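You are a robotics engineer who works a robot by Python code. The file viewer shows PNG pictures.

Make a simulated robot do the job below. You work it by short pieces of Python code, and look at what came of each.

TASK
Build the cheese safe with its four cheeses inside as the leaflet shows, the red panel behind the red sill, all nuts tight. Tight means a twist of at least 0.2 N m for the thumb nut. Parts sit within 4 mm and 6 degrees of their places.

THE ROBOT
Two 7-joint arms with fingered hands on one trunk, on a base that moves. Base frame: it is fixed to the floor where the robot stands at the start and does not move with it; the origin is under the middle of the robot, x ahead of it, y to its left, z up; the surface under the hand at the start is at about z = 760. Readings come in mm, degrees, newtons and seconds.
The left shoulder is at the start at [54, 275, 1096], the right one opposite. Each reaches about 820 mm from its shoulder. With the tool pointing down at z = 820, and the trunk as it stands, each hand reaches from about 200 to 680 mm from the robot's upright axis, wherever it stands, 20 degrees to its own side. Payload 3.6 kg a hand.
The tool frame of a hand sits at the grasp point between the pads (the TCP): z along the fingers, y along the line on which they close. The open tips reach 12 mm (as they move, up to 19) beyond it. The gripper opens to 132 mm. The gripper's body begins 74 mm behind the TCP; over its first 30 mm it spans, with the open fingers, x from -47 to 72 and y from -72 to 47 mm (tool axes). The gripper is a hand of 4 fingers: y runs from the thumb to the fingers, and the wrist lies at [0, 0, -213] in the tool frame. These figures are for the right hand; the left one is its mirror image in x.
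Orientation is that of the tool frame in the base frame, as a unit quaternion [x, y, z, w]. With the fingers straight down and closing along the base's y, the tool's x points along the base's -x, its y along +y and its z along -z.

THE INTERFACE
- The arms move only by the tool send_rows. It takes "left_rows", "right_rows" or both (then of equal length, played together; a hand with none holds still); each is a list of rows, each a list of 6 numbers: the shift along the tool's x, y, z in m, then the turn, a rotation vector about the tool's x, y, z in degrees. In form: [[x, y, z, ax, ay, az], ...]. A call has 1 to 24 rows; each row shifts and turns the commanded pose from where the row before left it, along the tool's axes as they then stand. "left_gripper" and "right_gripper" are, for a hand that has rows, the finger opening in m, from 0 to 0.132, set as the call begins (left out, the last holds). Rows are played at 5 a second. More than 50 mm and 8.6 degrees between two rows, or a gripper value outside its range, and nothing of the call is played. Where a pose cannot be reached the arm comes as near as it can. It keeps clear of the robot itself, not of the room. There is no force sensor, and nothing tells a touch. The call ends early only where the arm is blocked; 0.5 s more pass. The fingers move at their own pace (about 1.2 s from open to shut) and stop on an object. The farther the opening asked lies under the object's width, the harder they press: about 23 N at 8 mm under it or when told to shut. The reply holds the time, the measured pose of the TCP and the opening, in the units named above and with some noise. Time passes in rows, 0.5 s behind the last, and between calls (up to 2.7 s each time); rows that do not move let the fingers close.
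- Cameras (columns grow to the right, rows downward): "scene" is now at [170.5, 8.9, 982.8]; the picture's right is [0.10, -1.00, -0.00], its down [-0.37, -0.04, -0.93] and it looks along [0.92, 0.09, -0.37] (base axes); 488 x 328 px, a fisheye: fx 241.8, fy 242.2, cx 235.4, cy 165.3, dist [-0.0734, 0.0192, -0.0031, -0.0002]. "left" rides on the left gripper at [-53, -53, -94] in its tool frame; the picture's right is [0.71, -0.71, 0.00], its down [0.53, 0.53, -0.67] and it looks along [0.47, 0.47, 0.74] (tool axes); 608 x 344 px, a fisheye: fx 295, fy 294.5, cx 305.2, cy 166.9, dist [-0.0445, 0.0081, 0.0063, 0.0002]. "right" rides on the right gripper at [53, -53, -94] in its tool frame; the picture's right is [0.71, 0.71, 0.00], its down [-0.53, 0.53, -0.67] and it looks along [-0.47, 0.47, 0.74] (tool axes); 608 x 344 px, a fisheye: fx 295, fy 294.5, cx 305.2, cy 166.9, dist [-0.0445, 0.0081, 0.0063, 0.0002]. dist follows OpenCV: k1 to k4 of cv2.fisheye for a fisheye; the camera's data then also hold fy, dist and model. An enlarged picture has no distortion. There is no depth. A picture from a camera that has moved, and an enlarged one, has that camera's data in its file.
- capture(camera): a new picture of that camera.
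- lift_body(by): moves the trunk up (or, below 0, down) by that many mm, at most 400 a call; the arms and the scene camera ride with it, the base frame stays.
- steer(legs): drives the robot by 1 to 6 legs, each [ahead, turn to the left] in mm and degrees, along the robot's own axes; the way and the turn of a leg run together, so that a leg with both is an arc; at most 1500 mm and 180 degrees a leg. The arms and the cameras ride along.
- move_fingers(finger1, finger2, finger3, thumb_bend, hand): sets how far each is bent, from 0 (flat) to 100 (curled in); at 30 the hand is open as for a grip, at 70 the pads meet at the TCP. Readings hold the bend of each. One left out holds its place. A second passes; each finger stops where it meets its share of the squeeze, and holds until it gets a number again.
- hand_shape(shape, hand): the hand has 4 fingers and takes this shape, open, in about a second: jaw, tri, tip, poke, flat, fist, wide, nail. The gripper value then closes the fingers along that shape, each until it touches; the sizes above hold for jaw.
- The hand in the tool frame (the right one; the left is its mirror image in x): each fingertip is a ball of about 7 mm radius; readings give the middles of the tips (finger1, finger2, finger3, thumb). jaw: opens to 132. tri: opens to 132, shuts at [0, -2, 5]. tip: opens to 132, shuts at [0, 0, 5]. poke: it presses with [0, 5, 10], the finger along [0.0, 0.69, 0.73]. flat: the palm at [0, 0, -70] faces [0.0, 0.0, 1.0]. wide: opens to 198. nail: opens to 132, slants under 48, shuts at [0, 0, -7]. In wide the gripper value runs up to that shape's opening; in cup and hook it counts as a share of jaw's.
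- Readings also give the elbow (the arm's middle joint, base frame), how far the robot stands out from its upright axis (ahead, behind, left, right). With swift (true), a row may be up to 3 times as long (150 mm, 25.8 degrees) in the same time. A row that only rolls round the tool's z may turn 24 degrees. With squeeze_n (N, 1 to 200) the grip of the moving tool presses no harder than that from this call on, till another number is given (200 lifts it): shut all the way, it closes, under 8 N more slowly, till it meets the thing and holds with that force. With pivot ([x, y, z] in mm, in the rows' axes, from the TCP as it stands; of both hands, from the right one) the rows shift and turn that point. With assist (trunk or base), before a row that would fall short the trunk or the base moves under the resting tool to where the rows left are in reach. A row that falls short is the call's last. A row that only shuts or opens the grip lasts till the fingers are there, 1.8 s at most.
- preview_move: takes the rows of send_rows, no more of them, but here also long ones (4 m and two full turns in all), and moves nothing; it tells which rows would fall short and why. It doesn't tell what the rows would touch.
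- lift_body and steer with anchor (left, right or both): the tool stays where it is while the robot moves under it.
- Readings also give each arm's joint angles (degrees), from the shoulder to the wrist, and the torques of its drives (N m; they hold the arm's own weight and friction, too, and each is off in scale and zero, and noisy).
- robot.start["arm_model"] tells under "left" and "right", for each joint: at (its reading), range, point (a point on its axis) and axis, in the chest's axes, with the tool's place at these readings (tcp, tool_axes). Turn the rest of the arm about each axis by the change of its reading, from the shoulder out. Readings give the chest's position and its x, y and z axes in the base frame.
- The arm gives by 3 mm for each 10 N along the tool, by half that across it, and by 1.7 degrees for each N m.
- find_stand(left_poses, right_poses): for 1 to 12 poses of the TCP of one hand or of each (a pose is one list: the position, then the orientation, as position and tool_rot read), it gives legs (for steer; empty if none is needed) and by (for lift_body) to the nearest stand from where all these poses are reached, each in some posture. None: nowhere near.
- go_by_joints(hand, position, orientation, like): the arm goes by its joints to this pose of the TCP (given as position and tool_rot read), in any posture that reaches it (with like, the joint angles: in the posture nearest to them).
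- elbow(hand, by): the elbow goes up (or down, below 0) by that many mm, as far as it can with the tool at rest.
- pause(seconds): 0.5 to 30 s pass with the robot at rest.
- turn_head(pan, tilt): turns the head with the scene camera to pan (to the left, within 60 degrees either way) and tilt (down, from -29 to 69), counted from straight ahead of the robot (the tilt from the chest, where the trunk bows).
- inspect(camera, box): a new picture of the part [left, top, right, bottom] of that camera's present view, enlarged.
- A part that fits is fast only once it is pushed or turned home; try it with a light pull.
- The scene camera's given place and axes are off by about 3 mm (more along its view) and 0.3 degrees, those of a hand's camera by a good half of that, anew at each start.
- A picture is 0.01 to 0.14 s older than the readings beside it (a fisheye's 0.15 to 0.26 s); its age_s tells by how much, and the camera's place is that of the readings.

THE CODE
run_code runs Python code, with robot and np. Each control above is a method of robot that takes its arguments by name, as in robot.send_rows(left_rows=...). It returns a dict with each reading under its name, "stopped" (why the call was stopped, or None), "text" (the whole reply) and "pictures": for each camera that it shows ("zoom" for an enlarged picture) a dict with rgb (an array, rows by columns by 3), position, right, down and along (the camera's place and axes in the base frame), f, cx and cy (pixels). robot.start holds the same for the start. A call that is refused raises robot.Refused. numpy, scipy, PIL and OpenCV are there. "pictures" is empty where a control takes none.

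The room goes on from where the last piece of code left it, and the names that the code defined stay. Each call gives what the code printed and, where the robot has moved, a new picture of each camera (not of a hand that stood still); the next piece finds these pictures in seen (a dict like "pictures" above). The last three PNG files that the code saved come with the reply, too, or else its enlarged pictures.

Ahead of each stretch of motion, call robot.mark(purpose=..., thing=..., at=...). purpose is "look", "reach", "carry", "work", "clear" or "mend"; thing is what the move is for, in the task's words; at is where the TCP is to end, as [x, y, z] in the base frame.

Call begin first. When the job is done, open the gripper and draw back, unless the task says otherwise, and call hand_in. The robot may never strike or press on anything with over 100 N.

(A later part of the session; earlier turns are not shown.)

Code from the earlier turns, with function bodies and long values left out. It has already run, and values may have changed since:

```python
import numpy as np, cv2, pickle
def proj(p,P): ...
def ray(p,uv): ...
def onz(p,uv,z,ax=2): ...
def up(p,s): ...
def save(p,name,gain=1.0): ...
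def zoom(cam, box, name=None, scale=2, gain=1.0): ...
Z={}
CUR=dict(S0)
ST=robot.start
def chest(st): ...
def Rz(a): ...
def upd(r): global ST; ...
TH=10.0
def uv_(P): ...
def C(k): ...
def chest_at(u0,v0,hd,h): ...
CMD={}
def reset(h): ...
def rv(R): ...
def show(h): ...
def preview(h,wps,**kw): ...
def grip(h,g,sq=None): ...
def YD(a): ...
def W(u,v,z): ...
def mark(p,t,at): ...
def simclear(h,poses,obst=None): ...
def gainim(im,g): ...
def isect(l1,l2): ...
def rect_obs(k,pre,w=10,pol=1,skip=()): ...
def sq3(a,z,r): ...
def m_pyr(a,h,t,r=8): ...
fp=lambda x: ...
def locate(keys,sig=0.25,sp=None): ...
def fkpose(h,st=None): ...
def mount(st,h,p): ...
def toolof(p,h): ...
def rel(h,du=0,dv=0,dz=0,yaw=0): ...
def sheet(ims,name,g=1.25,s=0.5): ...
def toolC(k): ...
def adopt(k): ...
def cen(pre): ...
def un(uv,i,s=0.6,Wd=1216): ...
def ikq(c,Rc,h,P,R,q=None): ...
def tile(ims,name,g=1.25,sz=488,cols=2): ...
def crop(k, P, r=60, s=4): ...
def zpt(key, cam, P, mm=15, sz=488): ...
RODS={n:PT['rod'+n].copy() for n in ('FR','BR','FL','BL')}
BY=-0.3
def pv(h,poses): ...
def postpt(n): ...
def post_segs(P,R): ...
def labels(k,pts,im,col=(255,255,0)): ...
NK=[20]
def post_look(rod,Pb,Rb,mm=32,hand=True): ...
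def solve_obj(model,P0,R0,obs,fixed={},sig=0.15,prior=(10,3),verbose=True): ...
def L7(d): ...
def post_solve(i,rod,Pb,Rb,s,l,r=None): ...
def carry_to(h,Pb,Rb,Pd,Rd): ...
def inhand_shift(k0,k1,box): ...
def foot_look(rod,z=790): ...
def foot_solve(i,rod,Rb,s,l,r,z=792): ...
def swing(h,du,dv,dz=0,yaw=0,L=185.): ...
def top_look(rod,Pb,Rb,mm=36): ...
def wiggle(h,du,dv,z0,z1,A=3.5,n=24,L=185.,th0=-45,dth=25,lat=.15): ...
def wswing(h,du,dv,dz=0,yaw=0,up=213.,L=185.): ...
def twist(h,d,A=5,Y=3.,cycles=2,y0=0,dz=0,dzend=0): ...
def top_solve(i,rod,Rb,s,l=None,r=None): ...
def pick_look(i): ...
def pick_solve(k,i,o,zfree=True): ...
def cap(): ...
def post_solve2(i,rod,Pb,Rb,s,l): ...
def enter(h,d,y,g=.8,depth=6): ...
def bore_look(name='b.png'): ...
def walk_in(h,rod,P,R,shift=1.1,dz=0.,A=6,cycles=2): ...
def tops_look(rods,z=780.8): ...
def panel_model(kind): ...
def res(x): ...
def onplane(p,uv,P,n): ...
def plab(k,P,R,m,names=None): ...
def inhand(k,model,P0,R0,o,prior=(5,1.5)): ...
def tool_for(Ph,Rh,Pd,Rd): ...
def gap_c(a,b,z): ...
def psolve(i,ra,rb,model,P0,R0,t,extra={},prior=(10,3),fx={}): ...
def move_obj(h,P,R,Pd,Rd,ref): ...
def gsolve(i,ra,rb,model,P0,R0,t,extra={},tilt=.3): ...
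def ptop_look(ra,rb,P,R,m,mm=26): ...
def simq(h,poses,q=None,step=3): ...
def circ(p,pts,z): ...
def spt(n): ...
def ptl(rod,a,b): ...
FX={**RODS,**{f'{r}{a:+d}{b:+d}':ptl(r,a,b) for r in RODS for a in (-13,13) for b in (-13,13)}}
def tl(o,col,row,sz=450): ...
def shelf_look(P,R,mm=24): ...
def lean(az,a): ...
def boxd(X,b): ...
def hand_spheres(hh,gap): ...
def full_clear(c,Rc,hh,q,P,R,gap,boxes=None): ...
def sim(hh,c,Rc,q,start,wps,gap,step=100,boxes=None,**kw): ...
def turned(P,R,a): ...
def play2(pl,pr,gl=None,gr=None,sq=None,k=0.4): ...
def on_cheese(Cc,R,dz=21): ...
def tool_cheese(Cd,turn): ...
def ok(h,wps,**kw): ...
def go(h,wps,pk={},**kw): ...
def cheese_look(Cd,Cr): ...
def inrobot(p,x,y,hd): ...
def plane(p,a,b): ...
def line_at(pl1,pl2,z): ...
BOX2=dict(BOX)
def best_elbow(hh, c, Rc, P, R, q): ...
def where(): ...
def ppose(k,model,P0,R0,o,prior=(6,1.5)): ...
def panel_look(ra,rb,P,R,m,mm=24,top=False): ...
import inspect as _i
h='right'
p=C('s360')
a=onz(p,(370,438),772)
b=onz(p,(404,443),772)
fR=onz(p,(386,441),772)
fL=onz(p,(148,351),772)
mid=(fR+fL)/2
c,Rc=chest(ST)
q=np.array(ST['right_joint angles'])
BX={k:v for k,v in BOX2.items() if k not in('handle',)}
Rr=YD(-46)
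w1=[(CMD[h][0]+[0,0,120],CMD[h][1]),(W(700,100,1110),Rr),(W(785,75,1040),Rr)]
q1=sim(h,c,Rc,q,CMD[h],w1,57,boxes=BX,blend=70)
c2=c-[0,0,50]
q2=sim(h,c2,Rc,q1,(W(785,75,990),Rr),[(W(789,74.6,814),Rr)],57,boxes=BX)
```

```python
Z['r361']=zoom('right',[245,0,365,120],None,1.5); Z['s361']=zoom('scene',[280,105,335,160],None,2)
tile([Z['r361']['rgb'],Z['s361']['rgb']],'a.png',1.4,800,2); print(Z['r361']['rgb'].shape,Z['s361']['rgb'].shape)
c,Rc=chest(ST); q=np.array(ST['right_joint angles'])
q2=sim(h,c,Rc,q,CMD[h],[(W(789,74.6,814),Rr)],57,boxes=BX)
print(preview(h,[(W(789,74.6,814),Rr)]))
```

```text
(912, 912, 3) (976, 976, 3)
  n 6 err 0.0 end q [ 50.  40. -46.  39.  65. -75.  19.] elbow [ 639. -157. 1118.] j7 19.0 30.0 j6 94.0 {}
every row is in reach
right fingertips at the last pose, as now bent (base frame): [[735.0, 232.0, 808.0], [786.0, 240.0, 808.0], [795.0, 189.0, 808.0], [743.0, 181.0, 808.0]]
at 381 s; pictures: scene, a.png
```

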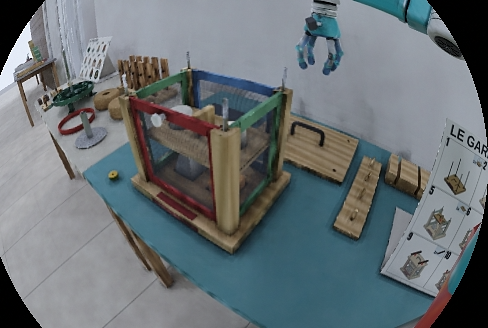

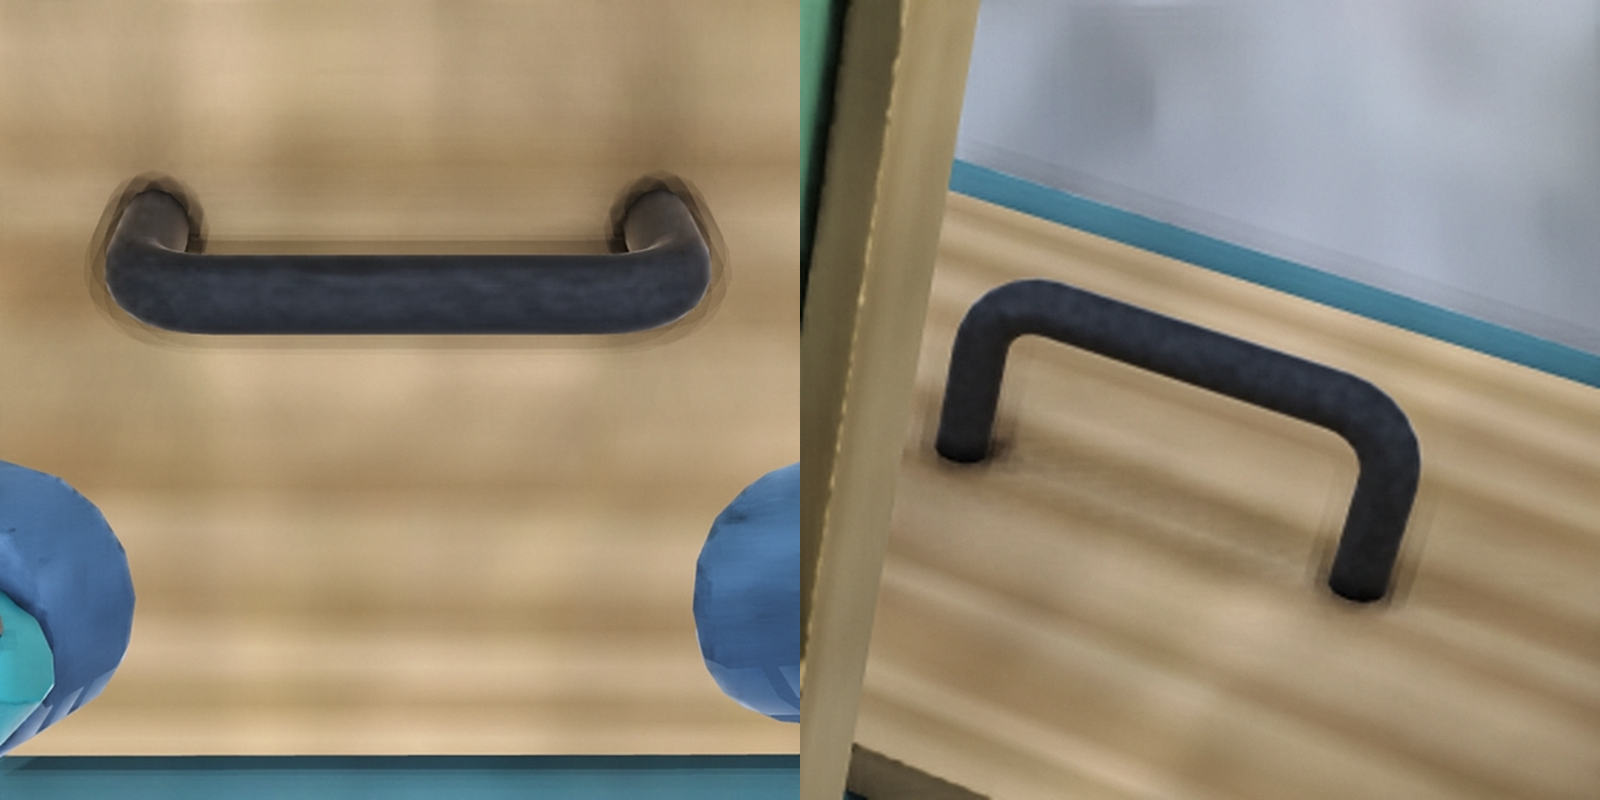

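```python
pr=C('r361'); ps=C('s361'); a=912/800; b=976/800
fR=onz(pr,(157*a,219*a),772); fL=onz(pr,(657*a,219*a),772); print(uv_(fR),uv_(fL))
print(uv_(onz(ps,((1358-800)*b,590*b),772)),uv_(onz(ps,((963-800)*b,452*b),772)))
for z in (808,812,816): print(z,uv_(onz(pr,(407*a,295*a),z)), uv_(onz(ps,((1190-800)*b,354*b),z)), np.linalg.norm(onz(pr,(407*a,256*a),z)-onz(pr,(407*a,334*a),z)))
go(h,[(W(789,74.8,840),Rr)],grip=50,vl=30)
cap()
```

```text
[790.12  29.8  772.  ] [791.73 118.98 772.  ]
[789.88  29.55 772.  ] [791.91 119.41 772.  ]
808 [792.88  74.01 808.  ] [798.81  77.31 808.  ] 11.95875773769986
812 [791.67  73.99 812.  ] [791.86  75.52 812.  ] 11.785723135136953
816 [790.47  73.97 816.  ] [784.91  73.73 816.  ] 11.612688532574163
right t=383 uv [788.1  72.7 837.9] d_uv [-0.9 -2.1 -2.1] d_rot [ 0.    0.   -0.11] gap 51.0 elbow [ 650. -170. 1123.] q [ 49.  43. -44.  46.  65. -78.  21.] tq [11.54, 5.42, 1.93, 4.05, -0.22, -0.04, 0.03]
at 383 s; pictures: scene, right
```

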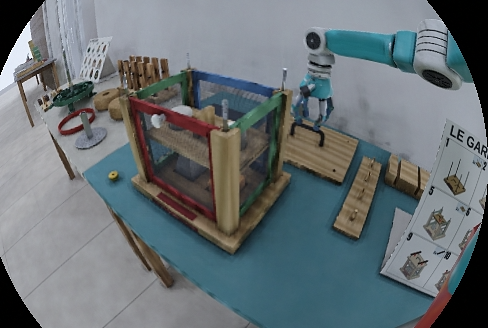

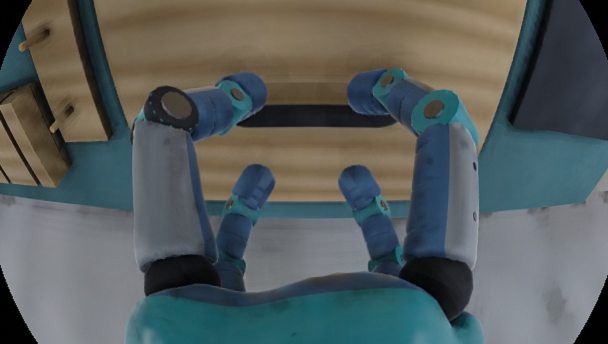

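```python
Z['r362']=zoom('right',[215,30,400,215],None,1.5); Z['s362']=zoom('scene',[280,100,335,155],None,2)
tile([Z['r362']['rgb'],Z['s362']['rgb']],'a.png',1.5,912,2); print(Z['r362']['rgb'].shape,Z['s362']['rgb'].shape)
Z['r362f']=up(CUR['right'],3); save(Z['r362f'],'b.png',1.4)
print(uv_(toolC('r362')[0]))
```

```text
(912, 912, 3) (976, 976, 3)
[789.55  73.3  836.92]
at 383 s; pictures: a.png, b.png
```

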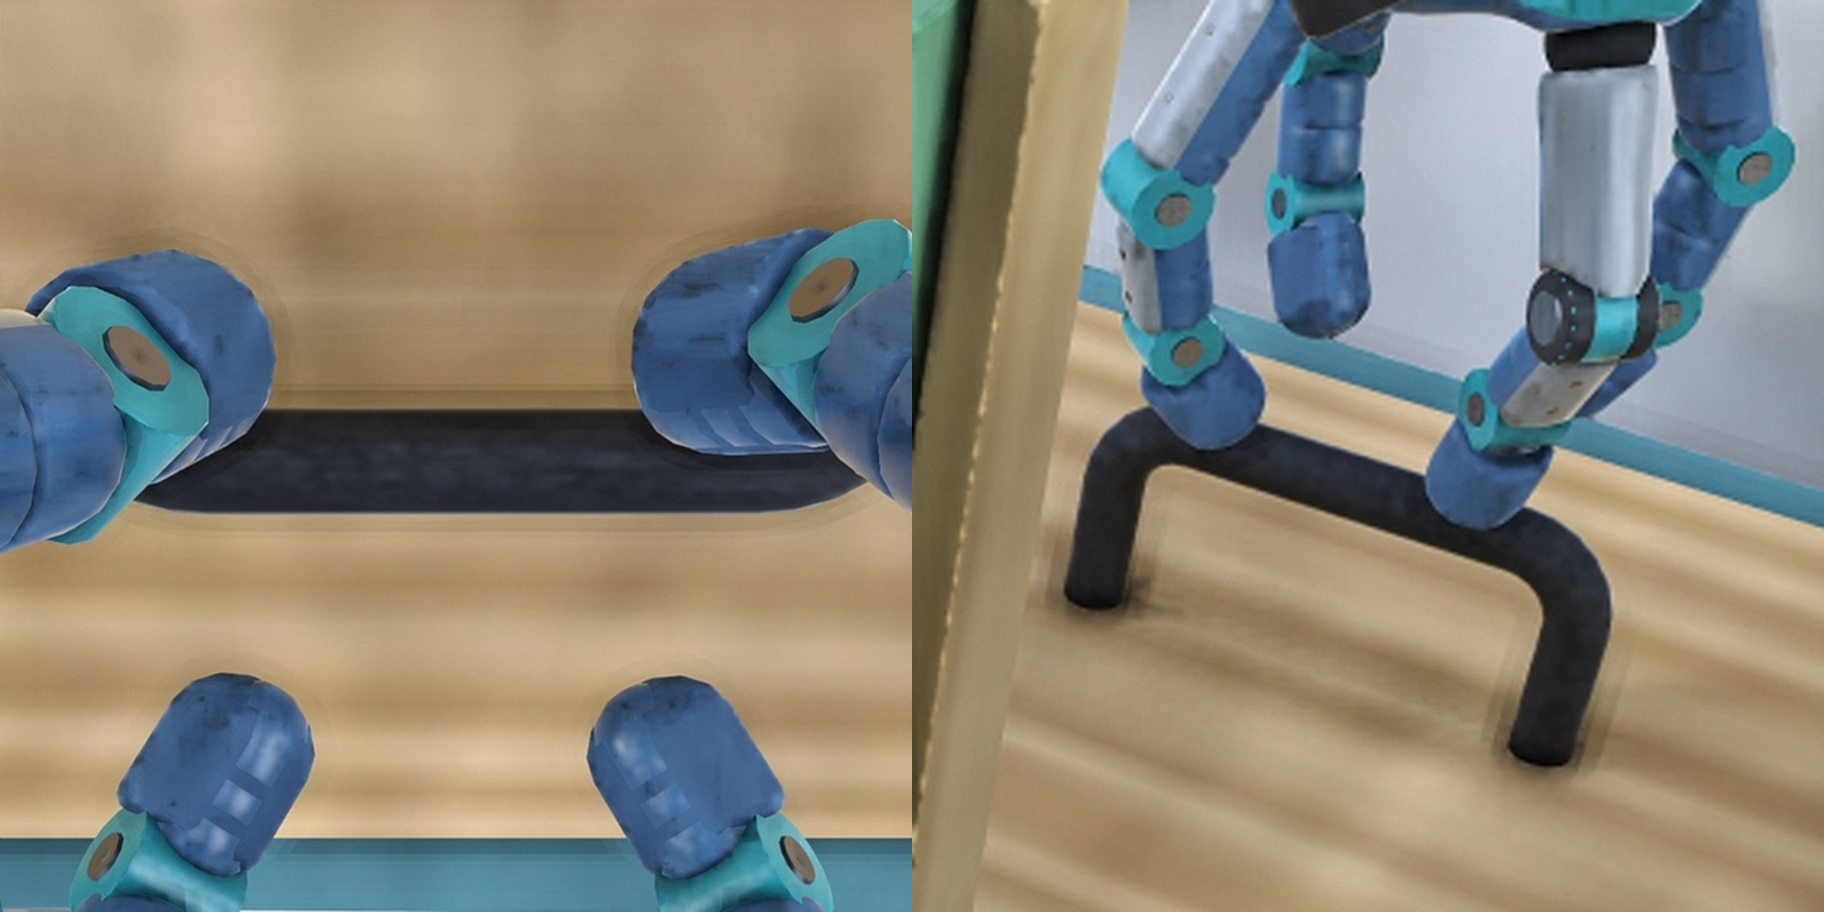

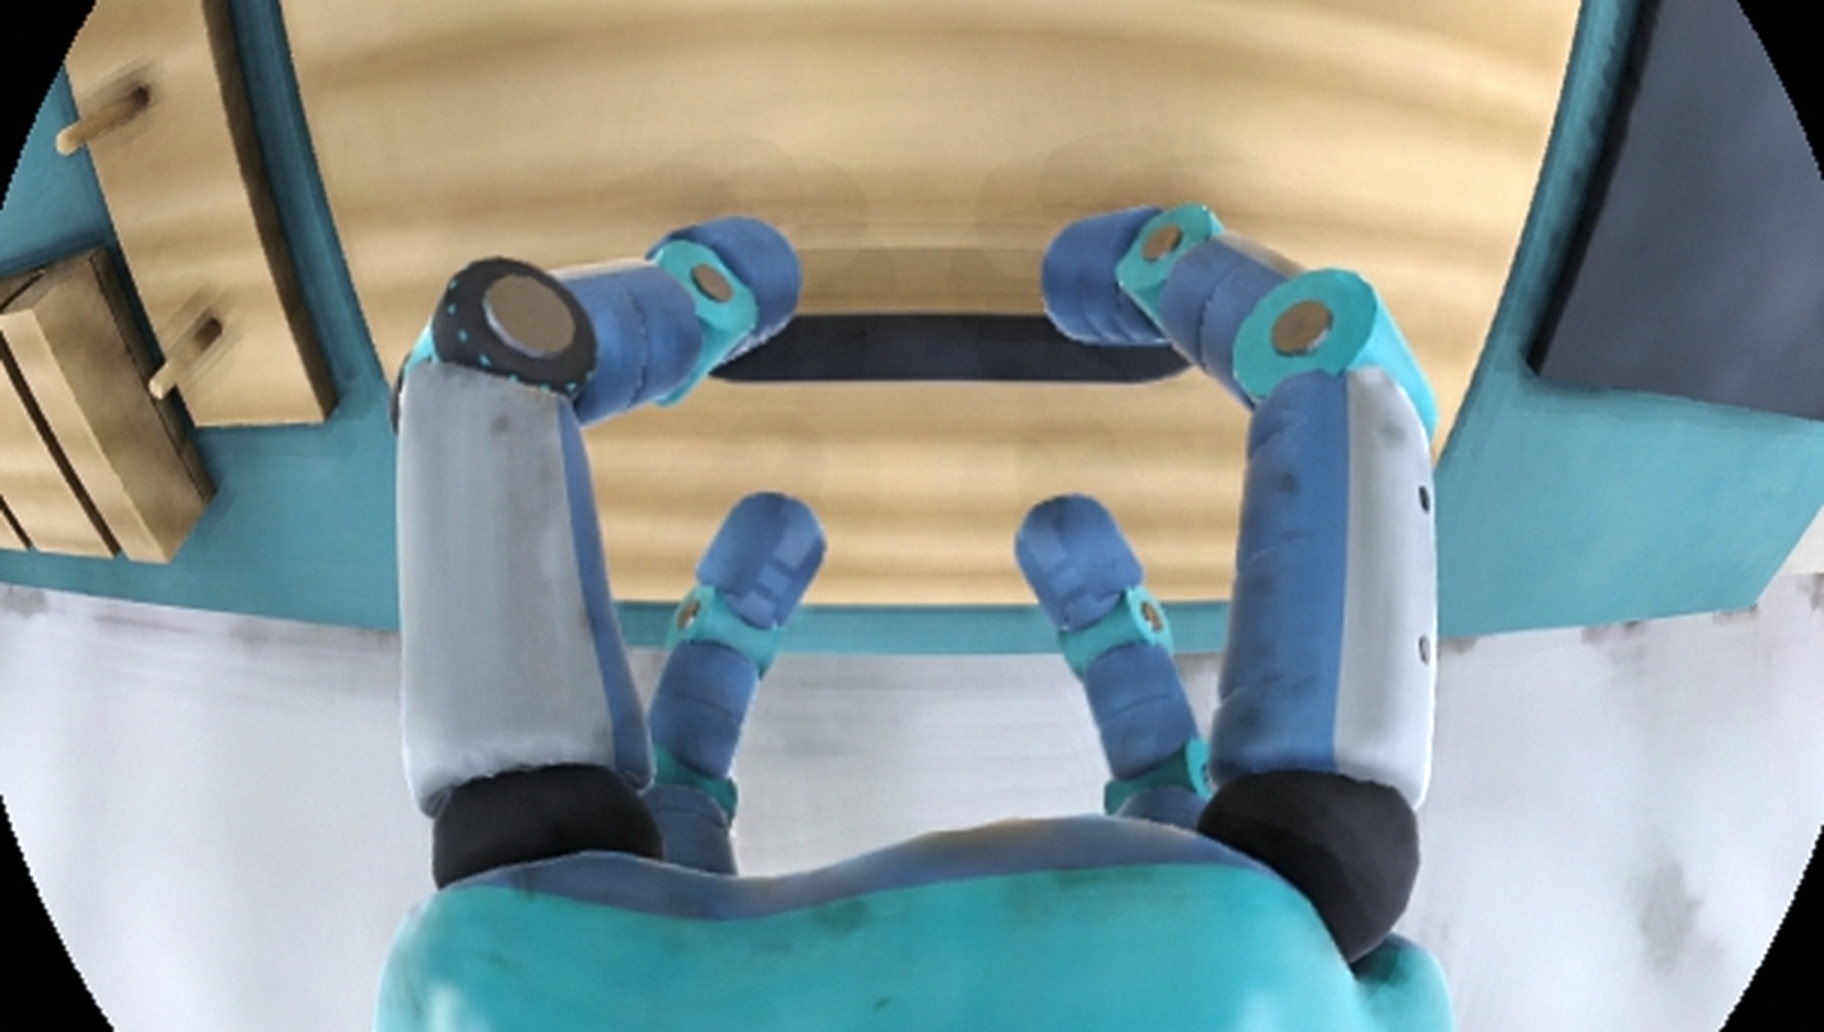

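```python
pr=C('r362'); pf=C('r362f')
for z in (811,812,813,814):
    a=onz(pr,(456,409.5),z); b=onz(pr,(456,513),z); m=onz(pr,(456,461),z)
    d=np.linalg.norm(m-pr['position'])*np.arccos(ray(pr,(456,409.5))@ray(pr,(456,513)))
    print(z,uv_(m),round(d,2))
for uv in [(275,0),(320,180),(375,355),(1580,10),(1530,200),(1450,440),(900,604)]: print(uv,uv_(onz(pf,uv,772)))
print(uv_(onz(pr,(456,839),772)),uv_(onz(pr,(20,838),772)),uv_(onz(pr,(900,839),772)))
print(uv_(CMD[h][0]),uv_(pr['position']))
```

```text
811 [788.36  73.18 811.  ] 11.12
812 [787.73  73.18 812.  ] 11.03
813 [787.11  73.18 813.  ] 10.94
814 [786.49  73.18 814.  ] 10.85
(275, 0) [714.36 -58.85 772.  ]
(320, 180) [758.1  -58.88 772.  ]
(375, 355) [805.41 -60.   772.  ]
(1580, 10) [719.95 212.83 772.  ]
(1530, 200) [767.31 211.04 772.  ]
(1450, 440) [837.23 211.41 772.  ]
(900, 604) [893.28  65.45 772.  ]
[894.9  72.2 772. ] [892.85  -9.41 772.  ] [896.7  155.58 772.  ]
[788.64  73.94 839.16] [713.55  72.99 931.15]
at 383 s; pictures: none, as the robot has not moved
```

```python
go(h,[rel(h,du=1.3,dv=2.3,dz=-28)],vl=14,k=0)
cap()
Z['r363']=zoom('right',[215,50,400,235],None,1.5); Z['s363']=zoom('scene',[280,100,335,155],None,2)
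tile([Z['r363']['rgb'],Z['s363']['rgb']],'a.png',1.5,912,2)
print(uv_(toolC('r363')[0]))
```

```text
right t=384 uv [790.5  77.4 810.3] d_uv [ 0.5  1.2 -0.9] d_rot [ 0.05  0.1  -0.07] gap 51.0 elbow [ 632. -147. 1118.] q [ 51.  38. -44.  36.  64. -74.  17.] tq [12.15, 5.05, 1.44, 3.92, -0.25, -0.01, 0.03]
[790.55  76.82 809.91]
at 384 s; pictures: scene, right, a.png
```

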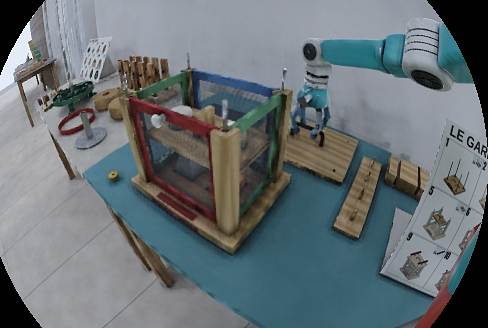

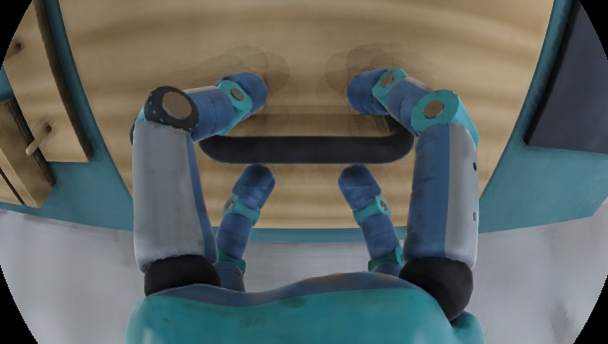

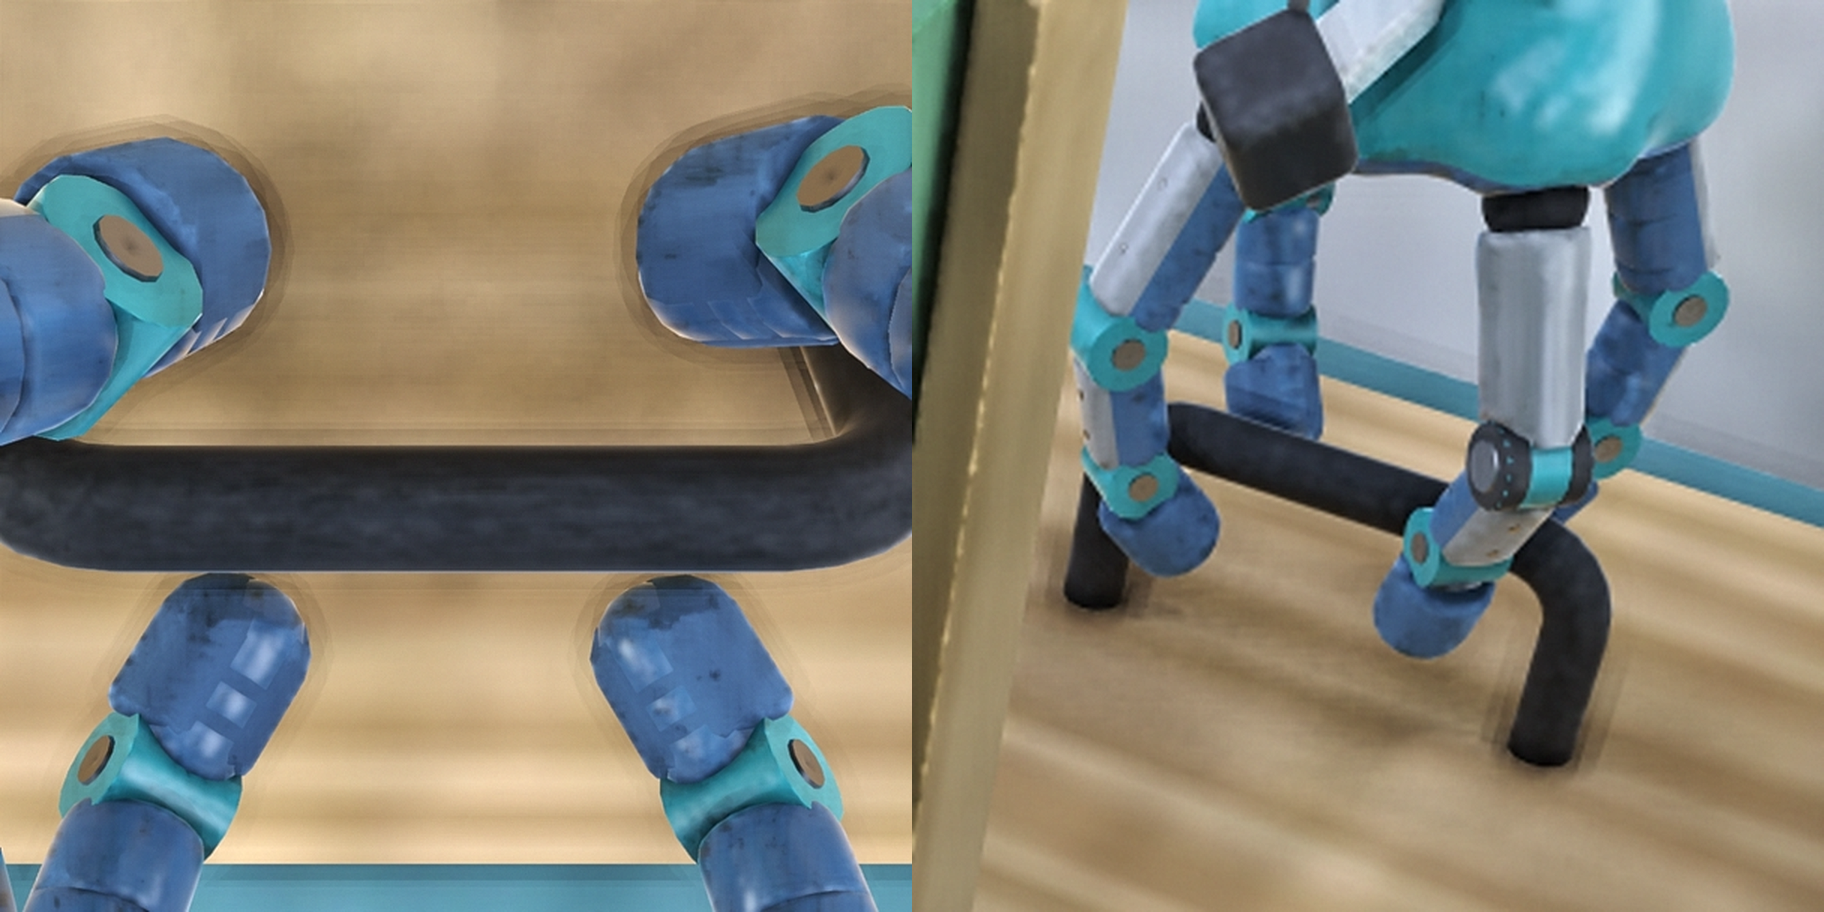

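```python
pr=C('r363')
for z in (804,806,808,810):
    m=onz(pr,(456,508),z)
    d=np.linalg.norm(m-pr['position'])*np.arccos(ray(pr,(456,445))@ray(pr,(456,571)))
    print(z,uv_(m),round(d,2))
for z in (765,767,769): print(z,uv_(onz(pr,(456,864),z)))
grip(h,0,25)
cap()
Z['r364']=zoom('right',[215,50,400,235],None,1.5); Z['s364']=zoom('scene',[280,100,335,155],None,2)
tile([Z['r364']['rgb'],Z['s364']['rgb']],'a.png',1.5,912,2); print(ST['right_fingertips'])
```

```text
804 [794.29  76.46 804.  ] 12.26
806 [792.7   76.46 806.  ] 12.01
808 [791.1   76.45 808.  ] 11.77
810 [789.51  76.45 810.  ] 11.52
765 [905.42  75.57 765.  ]
767 [902.67  75.58 767.  ]
769 [899.93  75.6  769.  ]
right t=387 uv [790.9  77.8 810.7] d_uv [ 1.   1.6 -0.5] d_rot [-0.1   0.05 -0.07] gap 6.8 elbow [ 632. -147. 1118.] q [ 51.  38. -44.  36.  64. -74.  17.] tq [14.01, 6.03, 1.98, 4.41, -0.19, -0.19, 0.02]
  tips [[8.6, -0.4, 5.5], [0.3, 9.2, 6.3], [-9.0, 0.5, 6.5], [-0.4, -13.6, 4.7]] bend [68.0, 68.0, 68.0, 66.0]
[[8.6, -0.4, 5.5], [0.3, 9.2, 6.3], [-9.0, 0.5, 6.5], [-0.4, -13.6, 4.7]]
at 387 s; pictures: scene, right, a.png
```

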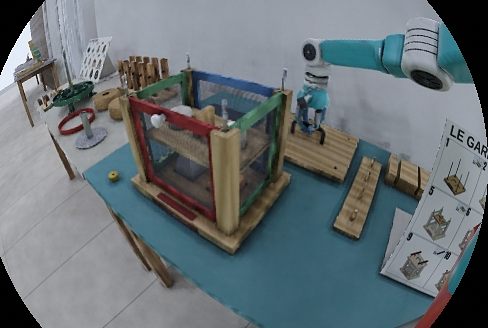

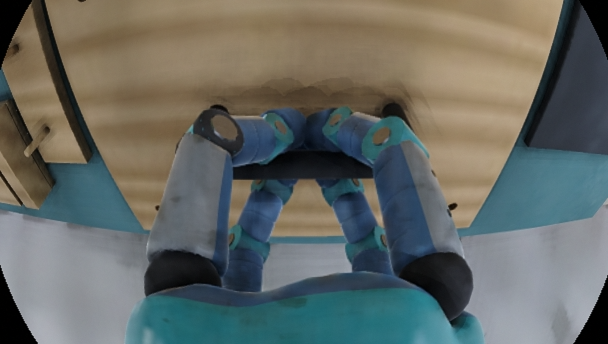

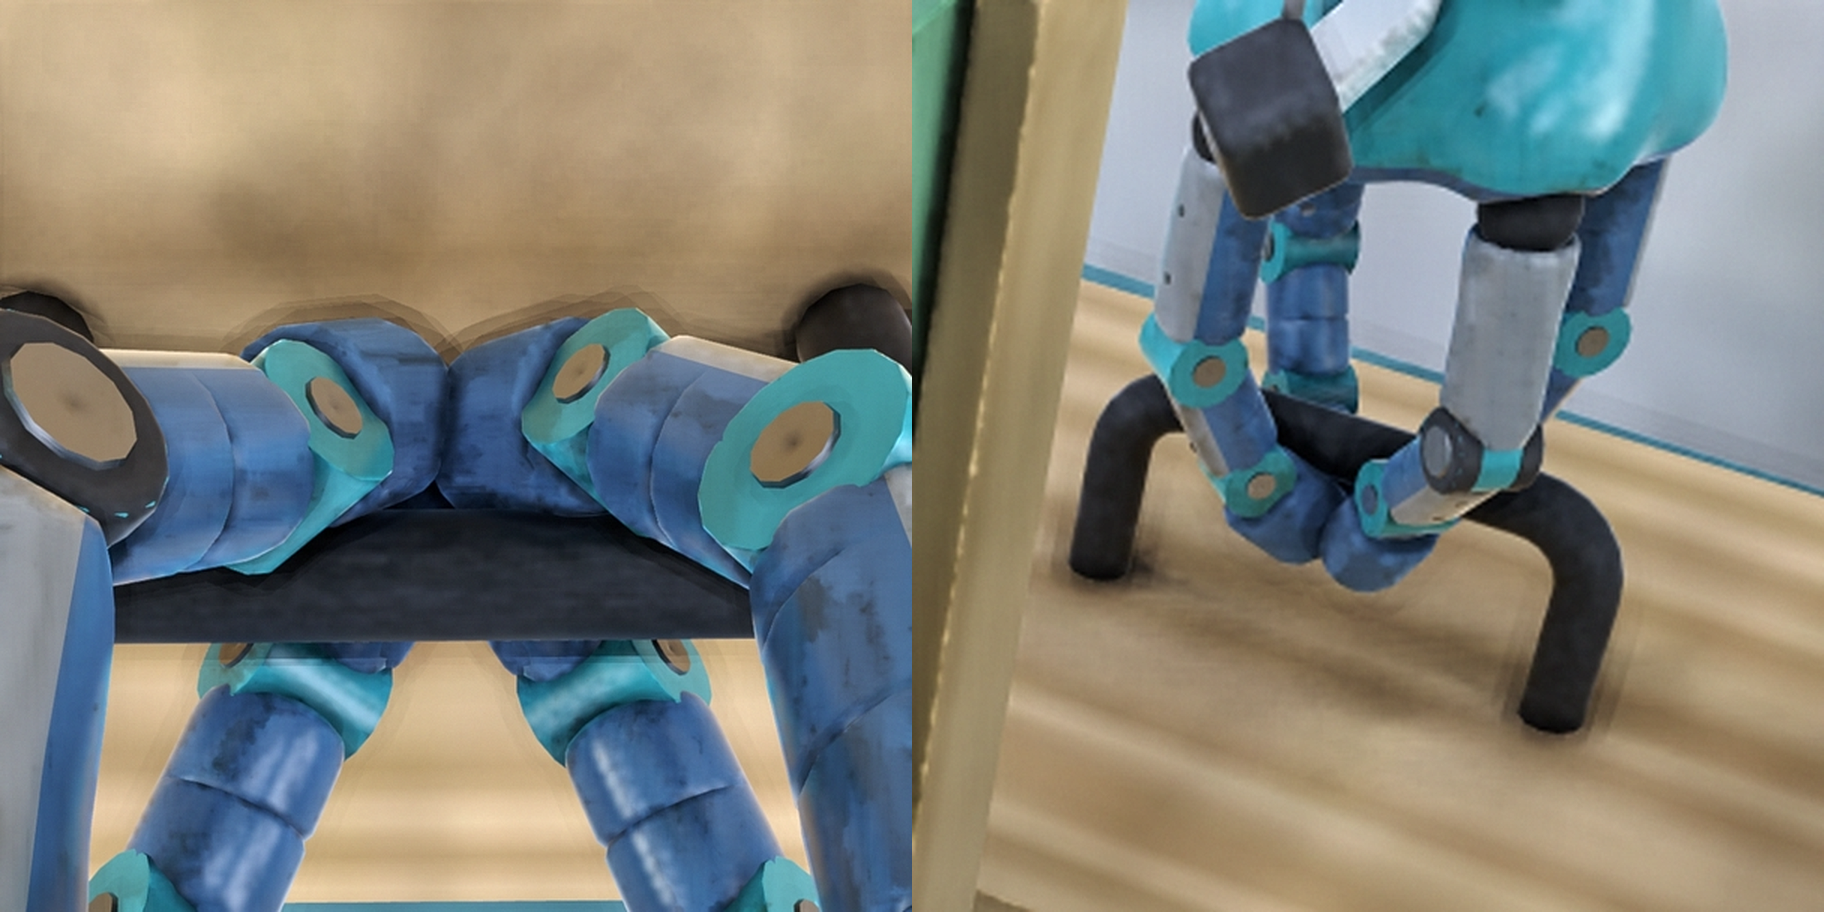

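```python
Rr2=Rz(0.75)@CMD[h][1]
mark('carry','roof',W(510.2,188.8,1028))
w=[(W(785,76,900),CMD[h][1]),(W(775,78,1105),CMD[h][1]),(W(540,178,1105),Rr2),(W(510.2,189.5,1092),Rr2)]
go(h,w,vl=24,blend=45)
cap()
```

```text
right t=394 uv [ 512.2  191.  1091.2] d_uv [ 2.   1.5 -0.8] d_rot [-0.1   0.05  0.13] gap 6.3 elbow [ 620.  -70. 1250.] q [  78.   37.  -57.   82.   83. -102.   74.] tq [14.05, 3.31, 4.17, 2.36, -0.14, -0.04, -0.04]
at 394 s; pictures: scene, right
```

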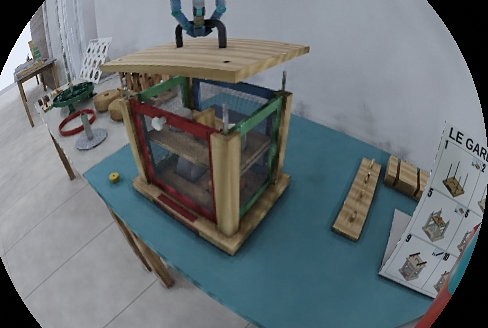

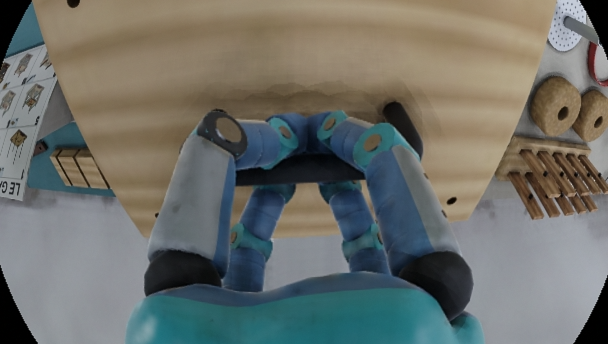

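```python
def roofm(n):
    su={'F':-1,'B':1}[n[1]]; sv={'R':-1,'L':1}[n[2]]
    if n[0]=='h': return np.array([su*79.9,sv*109.8,0.])
    if n[0]=='t': return np.array([su*110.,sv*140.,0.])
    if n[0]=='b': return np.array([su*110.,sv*140.,-12.])
RN=[a+b+c for a in 'htb' for b in 'FB' for c in 'RL']
def roof_look(P,R,mm=42):
    NK[0]+=1; i=NK[0]; ims=[]
    for j,(cam,n) in enumerate([('scene','FL'),('scene','FR'),('scene','BR'),('right','FR'),('right','BR'),('right','BL')]):
        hp=P+R@roofm('h'+n)
        if cam=='scene':
            ctr=(P+R@roofm('t'+n)+np.r_[RODS[n][:2],985])/2; m_=max(mm,(hp[2]-980)*.7)
        else: ctr=hp; m_=22
        k=zpt(f'{cam[0]}{i}{"abcdef"[j]}',cam,ctr,m_,640)
        lab={a+n:P+R@roofm(a+n) for a in 'htb'}; lab[n]=RODS[n]
        ims.append(labels(k,lab,Z[k]['rgb'].copy()))
    tile(ims,'a.png',1.35,640,3); print('pictures',i); return i
P0=W(511,190,1058); R0=Rz(TH+BY)
i=roof_look(P0,R0)
```

```text
pictures 350
at 394 s; pictures: a.png
```

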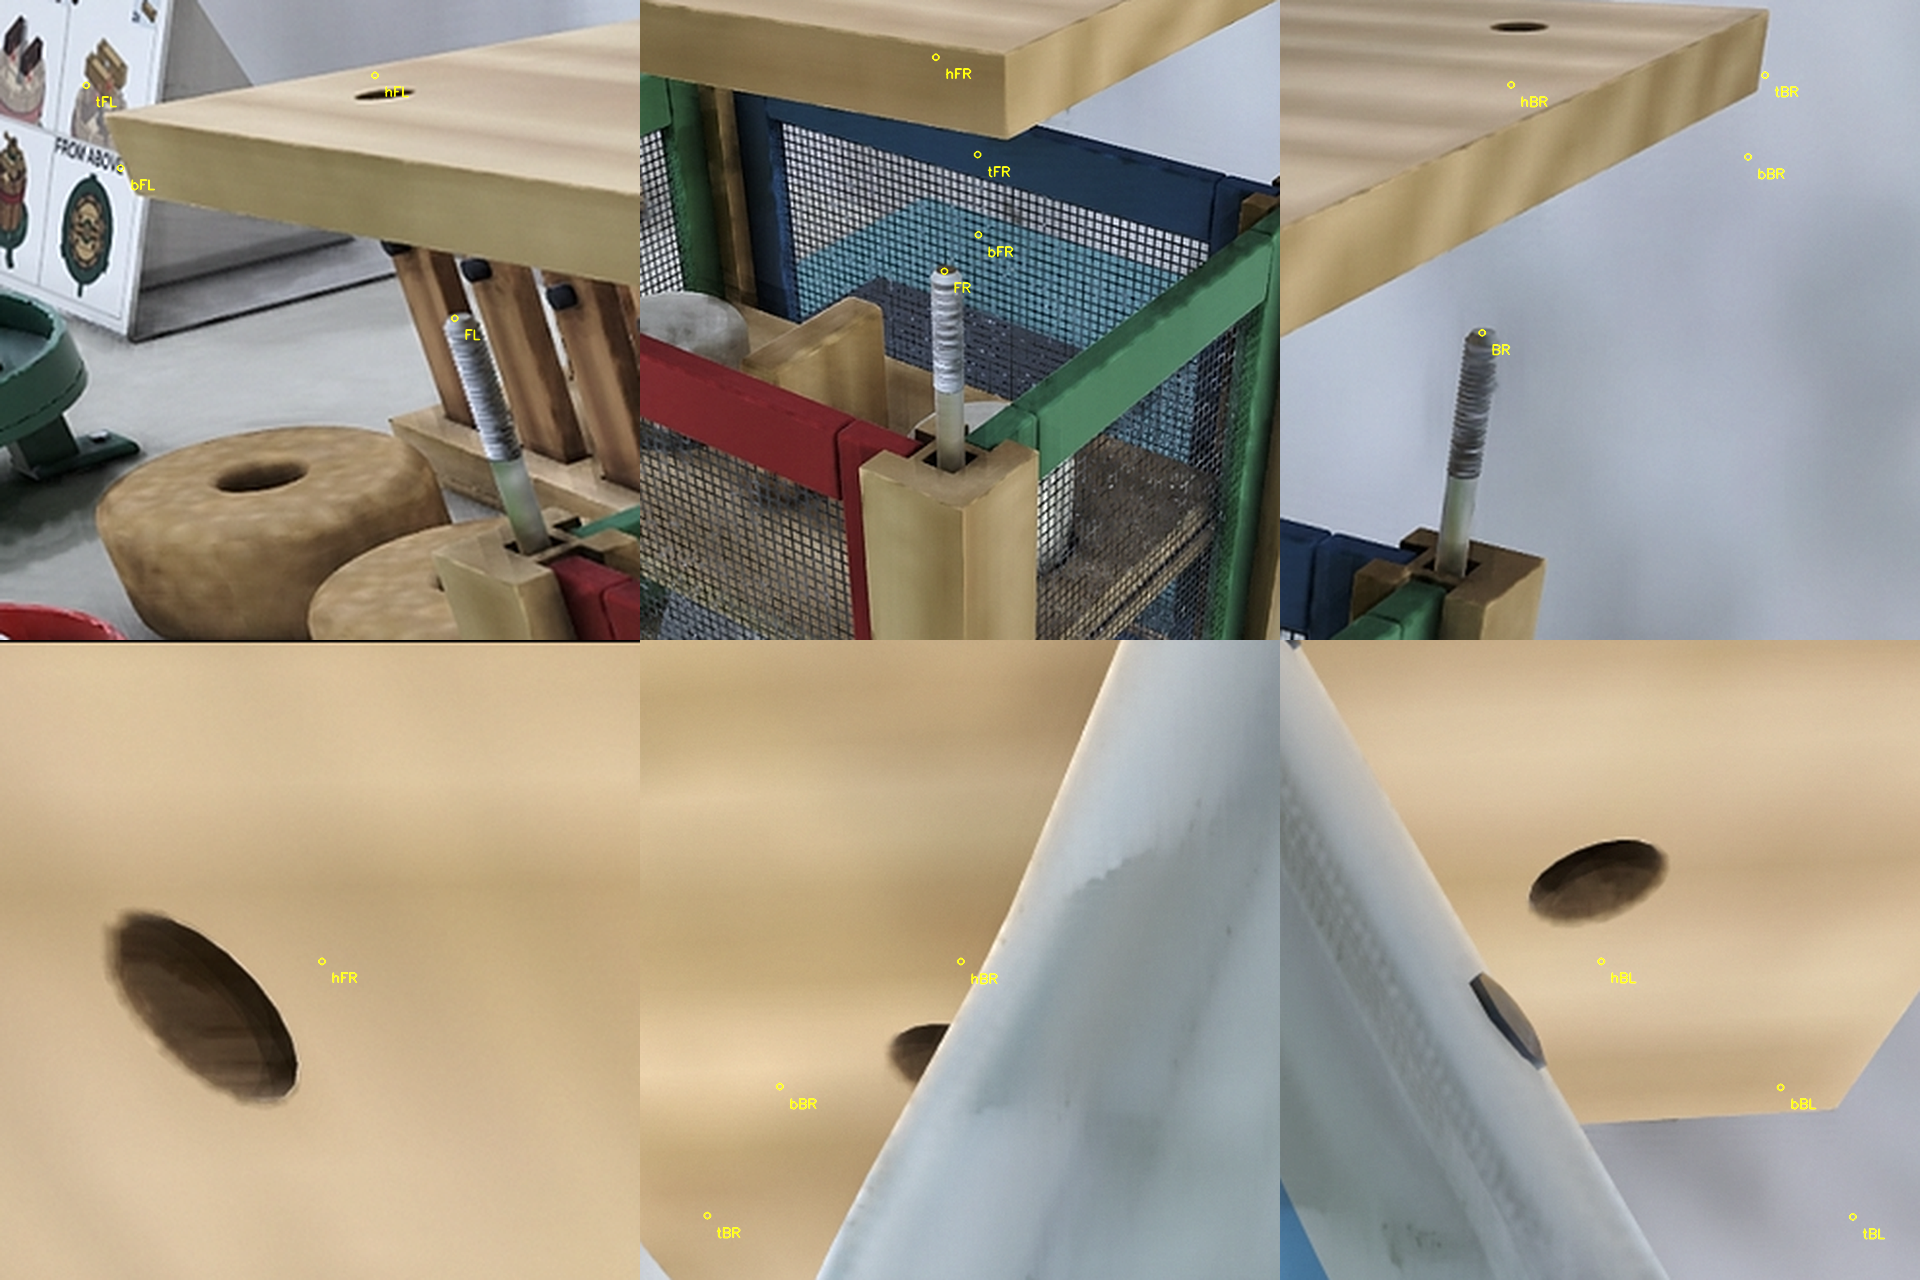

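```python
def rsolve(i,P0,R0,t,extra={},prior=(10,4)):
    obs={}
    for j,o in enumerate(t):
        if o: obs[f'{"sssrrr"[j]}{i}{"abcdef"[j]}']={n:(uv[0]-640*(j%3),uv[1]-640*(j//3)) for n,uv in o.items()}
    obs.update(extra)
    P,R=solve_obj(roofm,P0,R0,obs,fixed=FX,prior=prior)
    Rg=Rz(TH+BY); Pg=np.mean([RODS[n] for n in RODS],0)
    for n in ('FR','BR','FL','BL'): print(' hole',n,'underside to rod tip',uv_(P+R@(roofm('h'+n)-[0,0,12])-RODS[n]).round(1))
    print(' centre',uv_(P-R[:,2]*12-Pg),'rot',uv_(rv(R@Rg.T)))
    return P,R,Pg,Rg
P,R,Pg,Rg=rsolve(350,P0,R0,[{'tFL':(106,115),'bFL':(141,196),'hFL':(385,95),'FL':(459,316),'FL-13+13':(431,555),'FL-13-13':(515,585)},
{'tFR':(1006,53),'bFR':(1007,139),'FR':(946,270),'FR-13-13':(964,508),'FR-13+13':(860,467),'FR+13-13':(1038,451)},
{'hBR':(1518,26),'tBR':(1769,9),'bBR':(1758,90),'BR':(1482,331),'BR+13-13':(1546,559),'BR-13-13':(1480,602)},
{'hFR':(201,1007)},None,{'hBL':(1598,882),'tBL':(1836,1108)}])
Pt_=toolC('r350d')[0]; print(uv_(Pt_),uv_(P))
```

```text
sd [0.18 0.21 0.14 0.05 0.06 0.05] off>0.35mm: [('s350a', 'hFL', np.float64(0.73)), ('s350a', 'FL', np.float64(0.41)), ('s350a', 'FL-13+13', np.float64(0.75)), ('s350b', 'FR-13+13', np.float64(0.42)), ('s350b', 'FR+13-13', np.float64(0.61)), ('s350c', 'BR+13-13', np.float64(0.46)), ('s350c', 'BR-13-13', np.float64(1.02))]
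 hole FR underside to rod tip [ 4.2 -0.6 36. ]
 hole BR underside to rod tip [ 4.3  2.3 32.7]
 hole FL underside to rod tip [ 0.3 -1.  22.7]
 hole BL underside to rod tip [ 0.1  1.8 19.4]
 centre [ 2.23  0.63 27.72] rot [-3.45  1.19  1.  ]
[ 512.04  190.49 1091.83] [ 512.72  190.12 1060.58]
at 394 s; pictures: none, as the robot has not moved
```

```python
Pd=Pg+[0,0,12+13]
T=move_obj(h,P,R,Pd,Rg,Pt_); print(uv_(T[0]),uv_(T[0]-CMD[h][0]))
go(h,[T],vl=6,va=1.2,k=0)
upd(robot.pause(seconds=0.5))
cap(); i=roof_look(Pd,Rg)
```

```text
[ 507.88  186.86 1076.93] [ -3.13  -3.22 -14.75]
right t=395 uv [ 508.4  187.5 1076.2] d_uv [ 0.5  0.6 -0.7] d_rot [ 0.    0.04 -0.26] gap 6.3 elbow [ 631.  -81. 1241.] q [ 76.  38. -57.  88.  80. -99.  78.] tq [13.9, 3.24, 4.31, 2.35, -0.27, 0.17, 0.02]
pictures 351
at 396 s; pictures: scene, right, a.png
```

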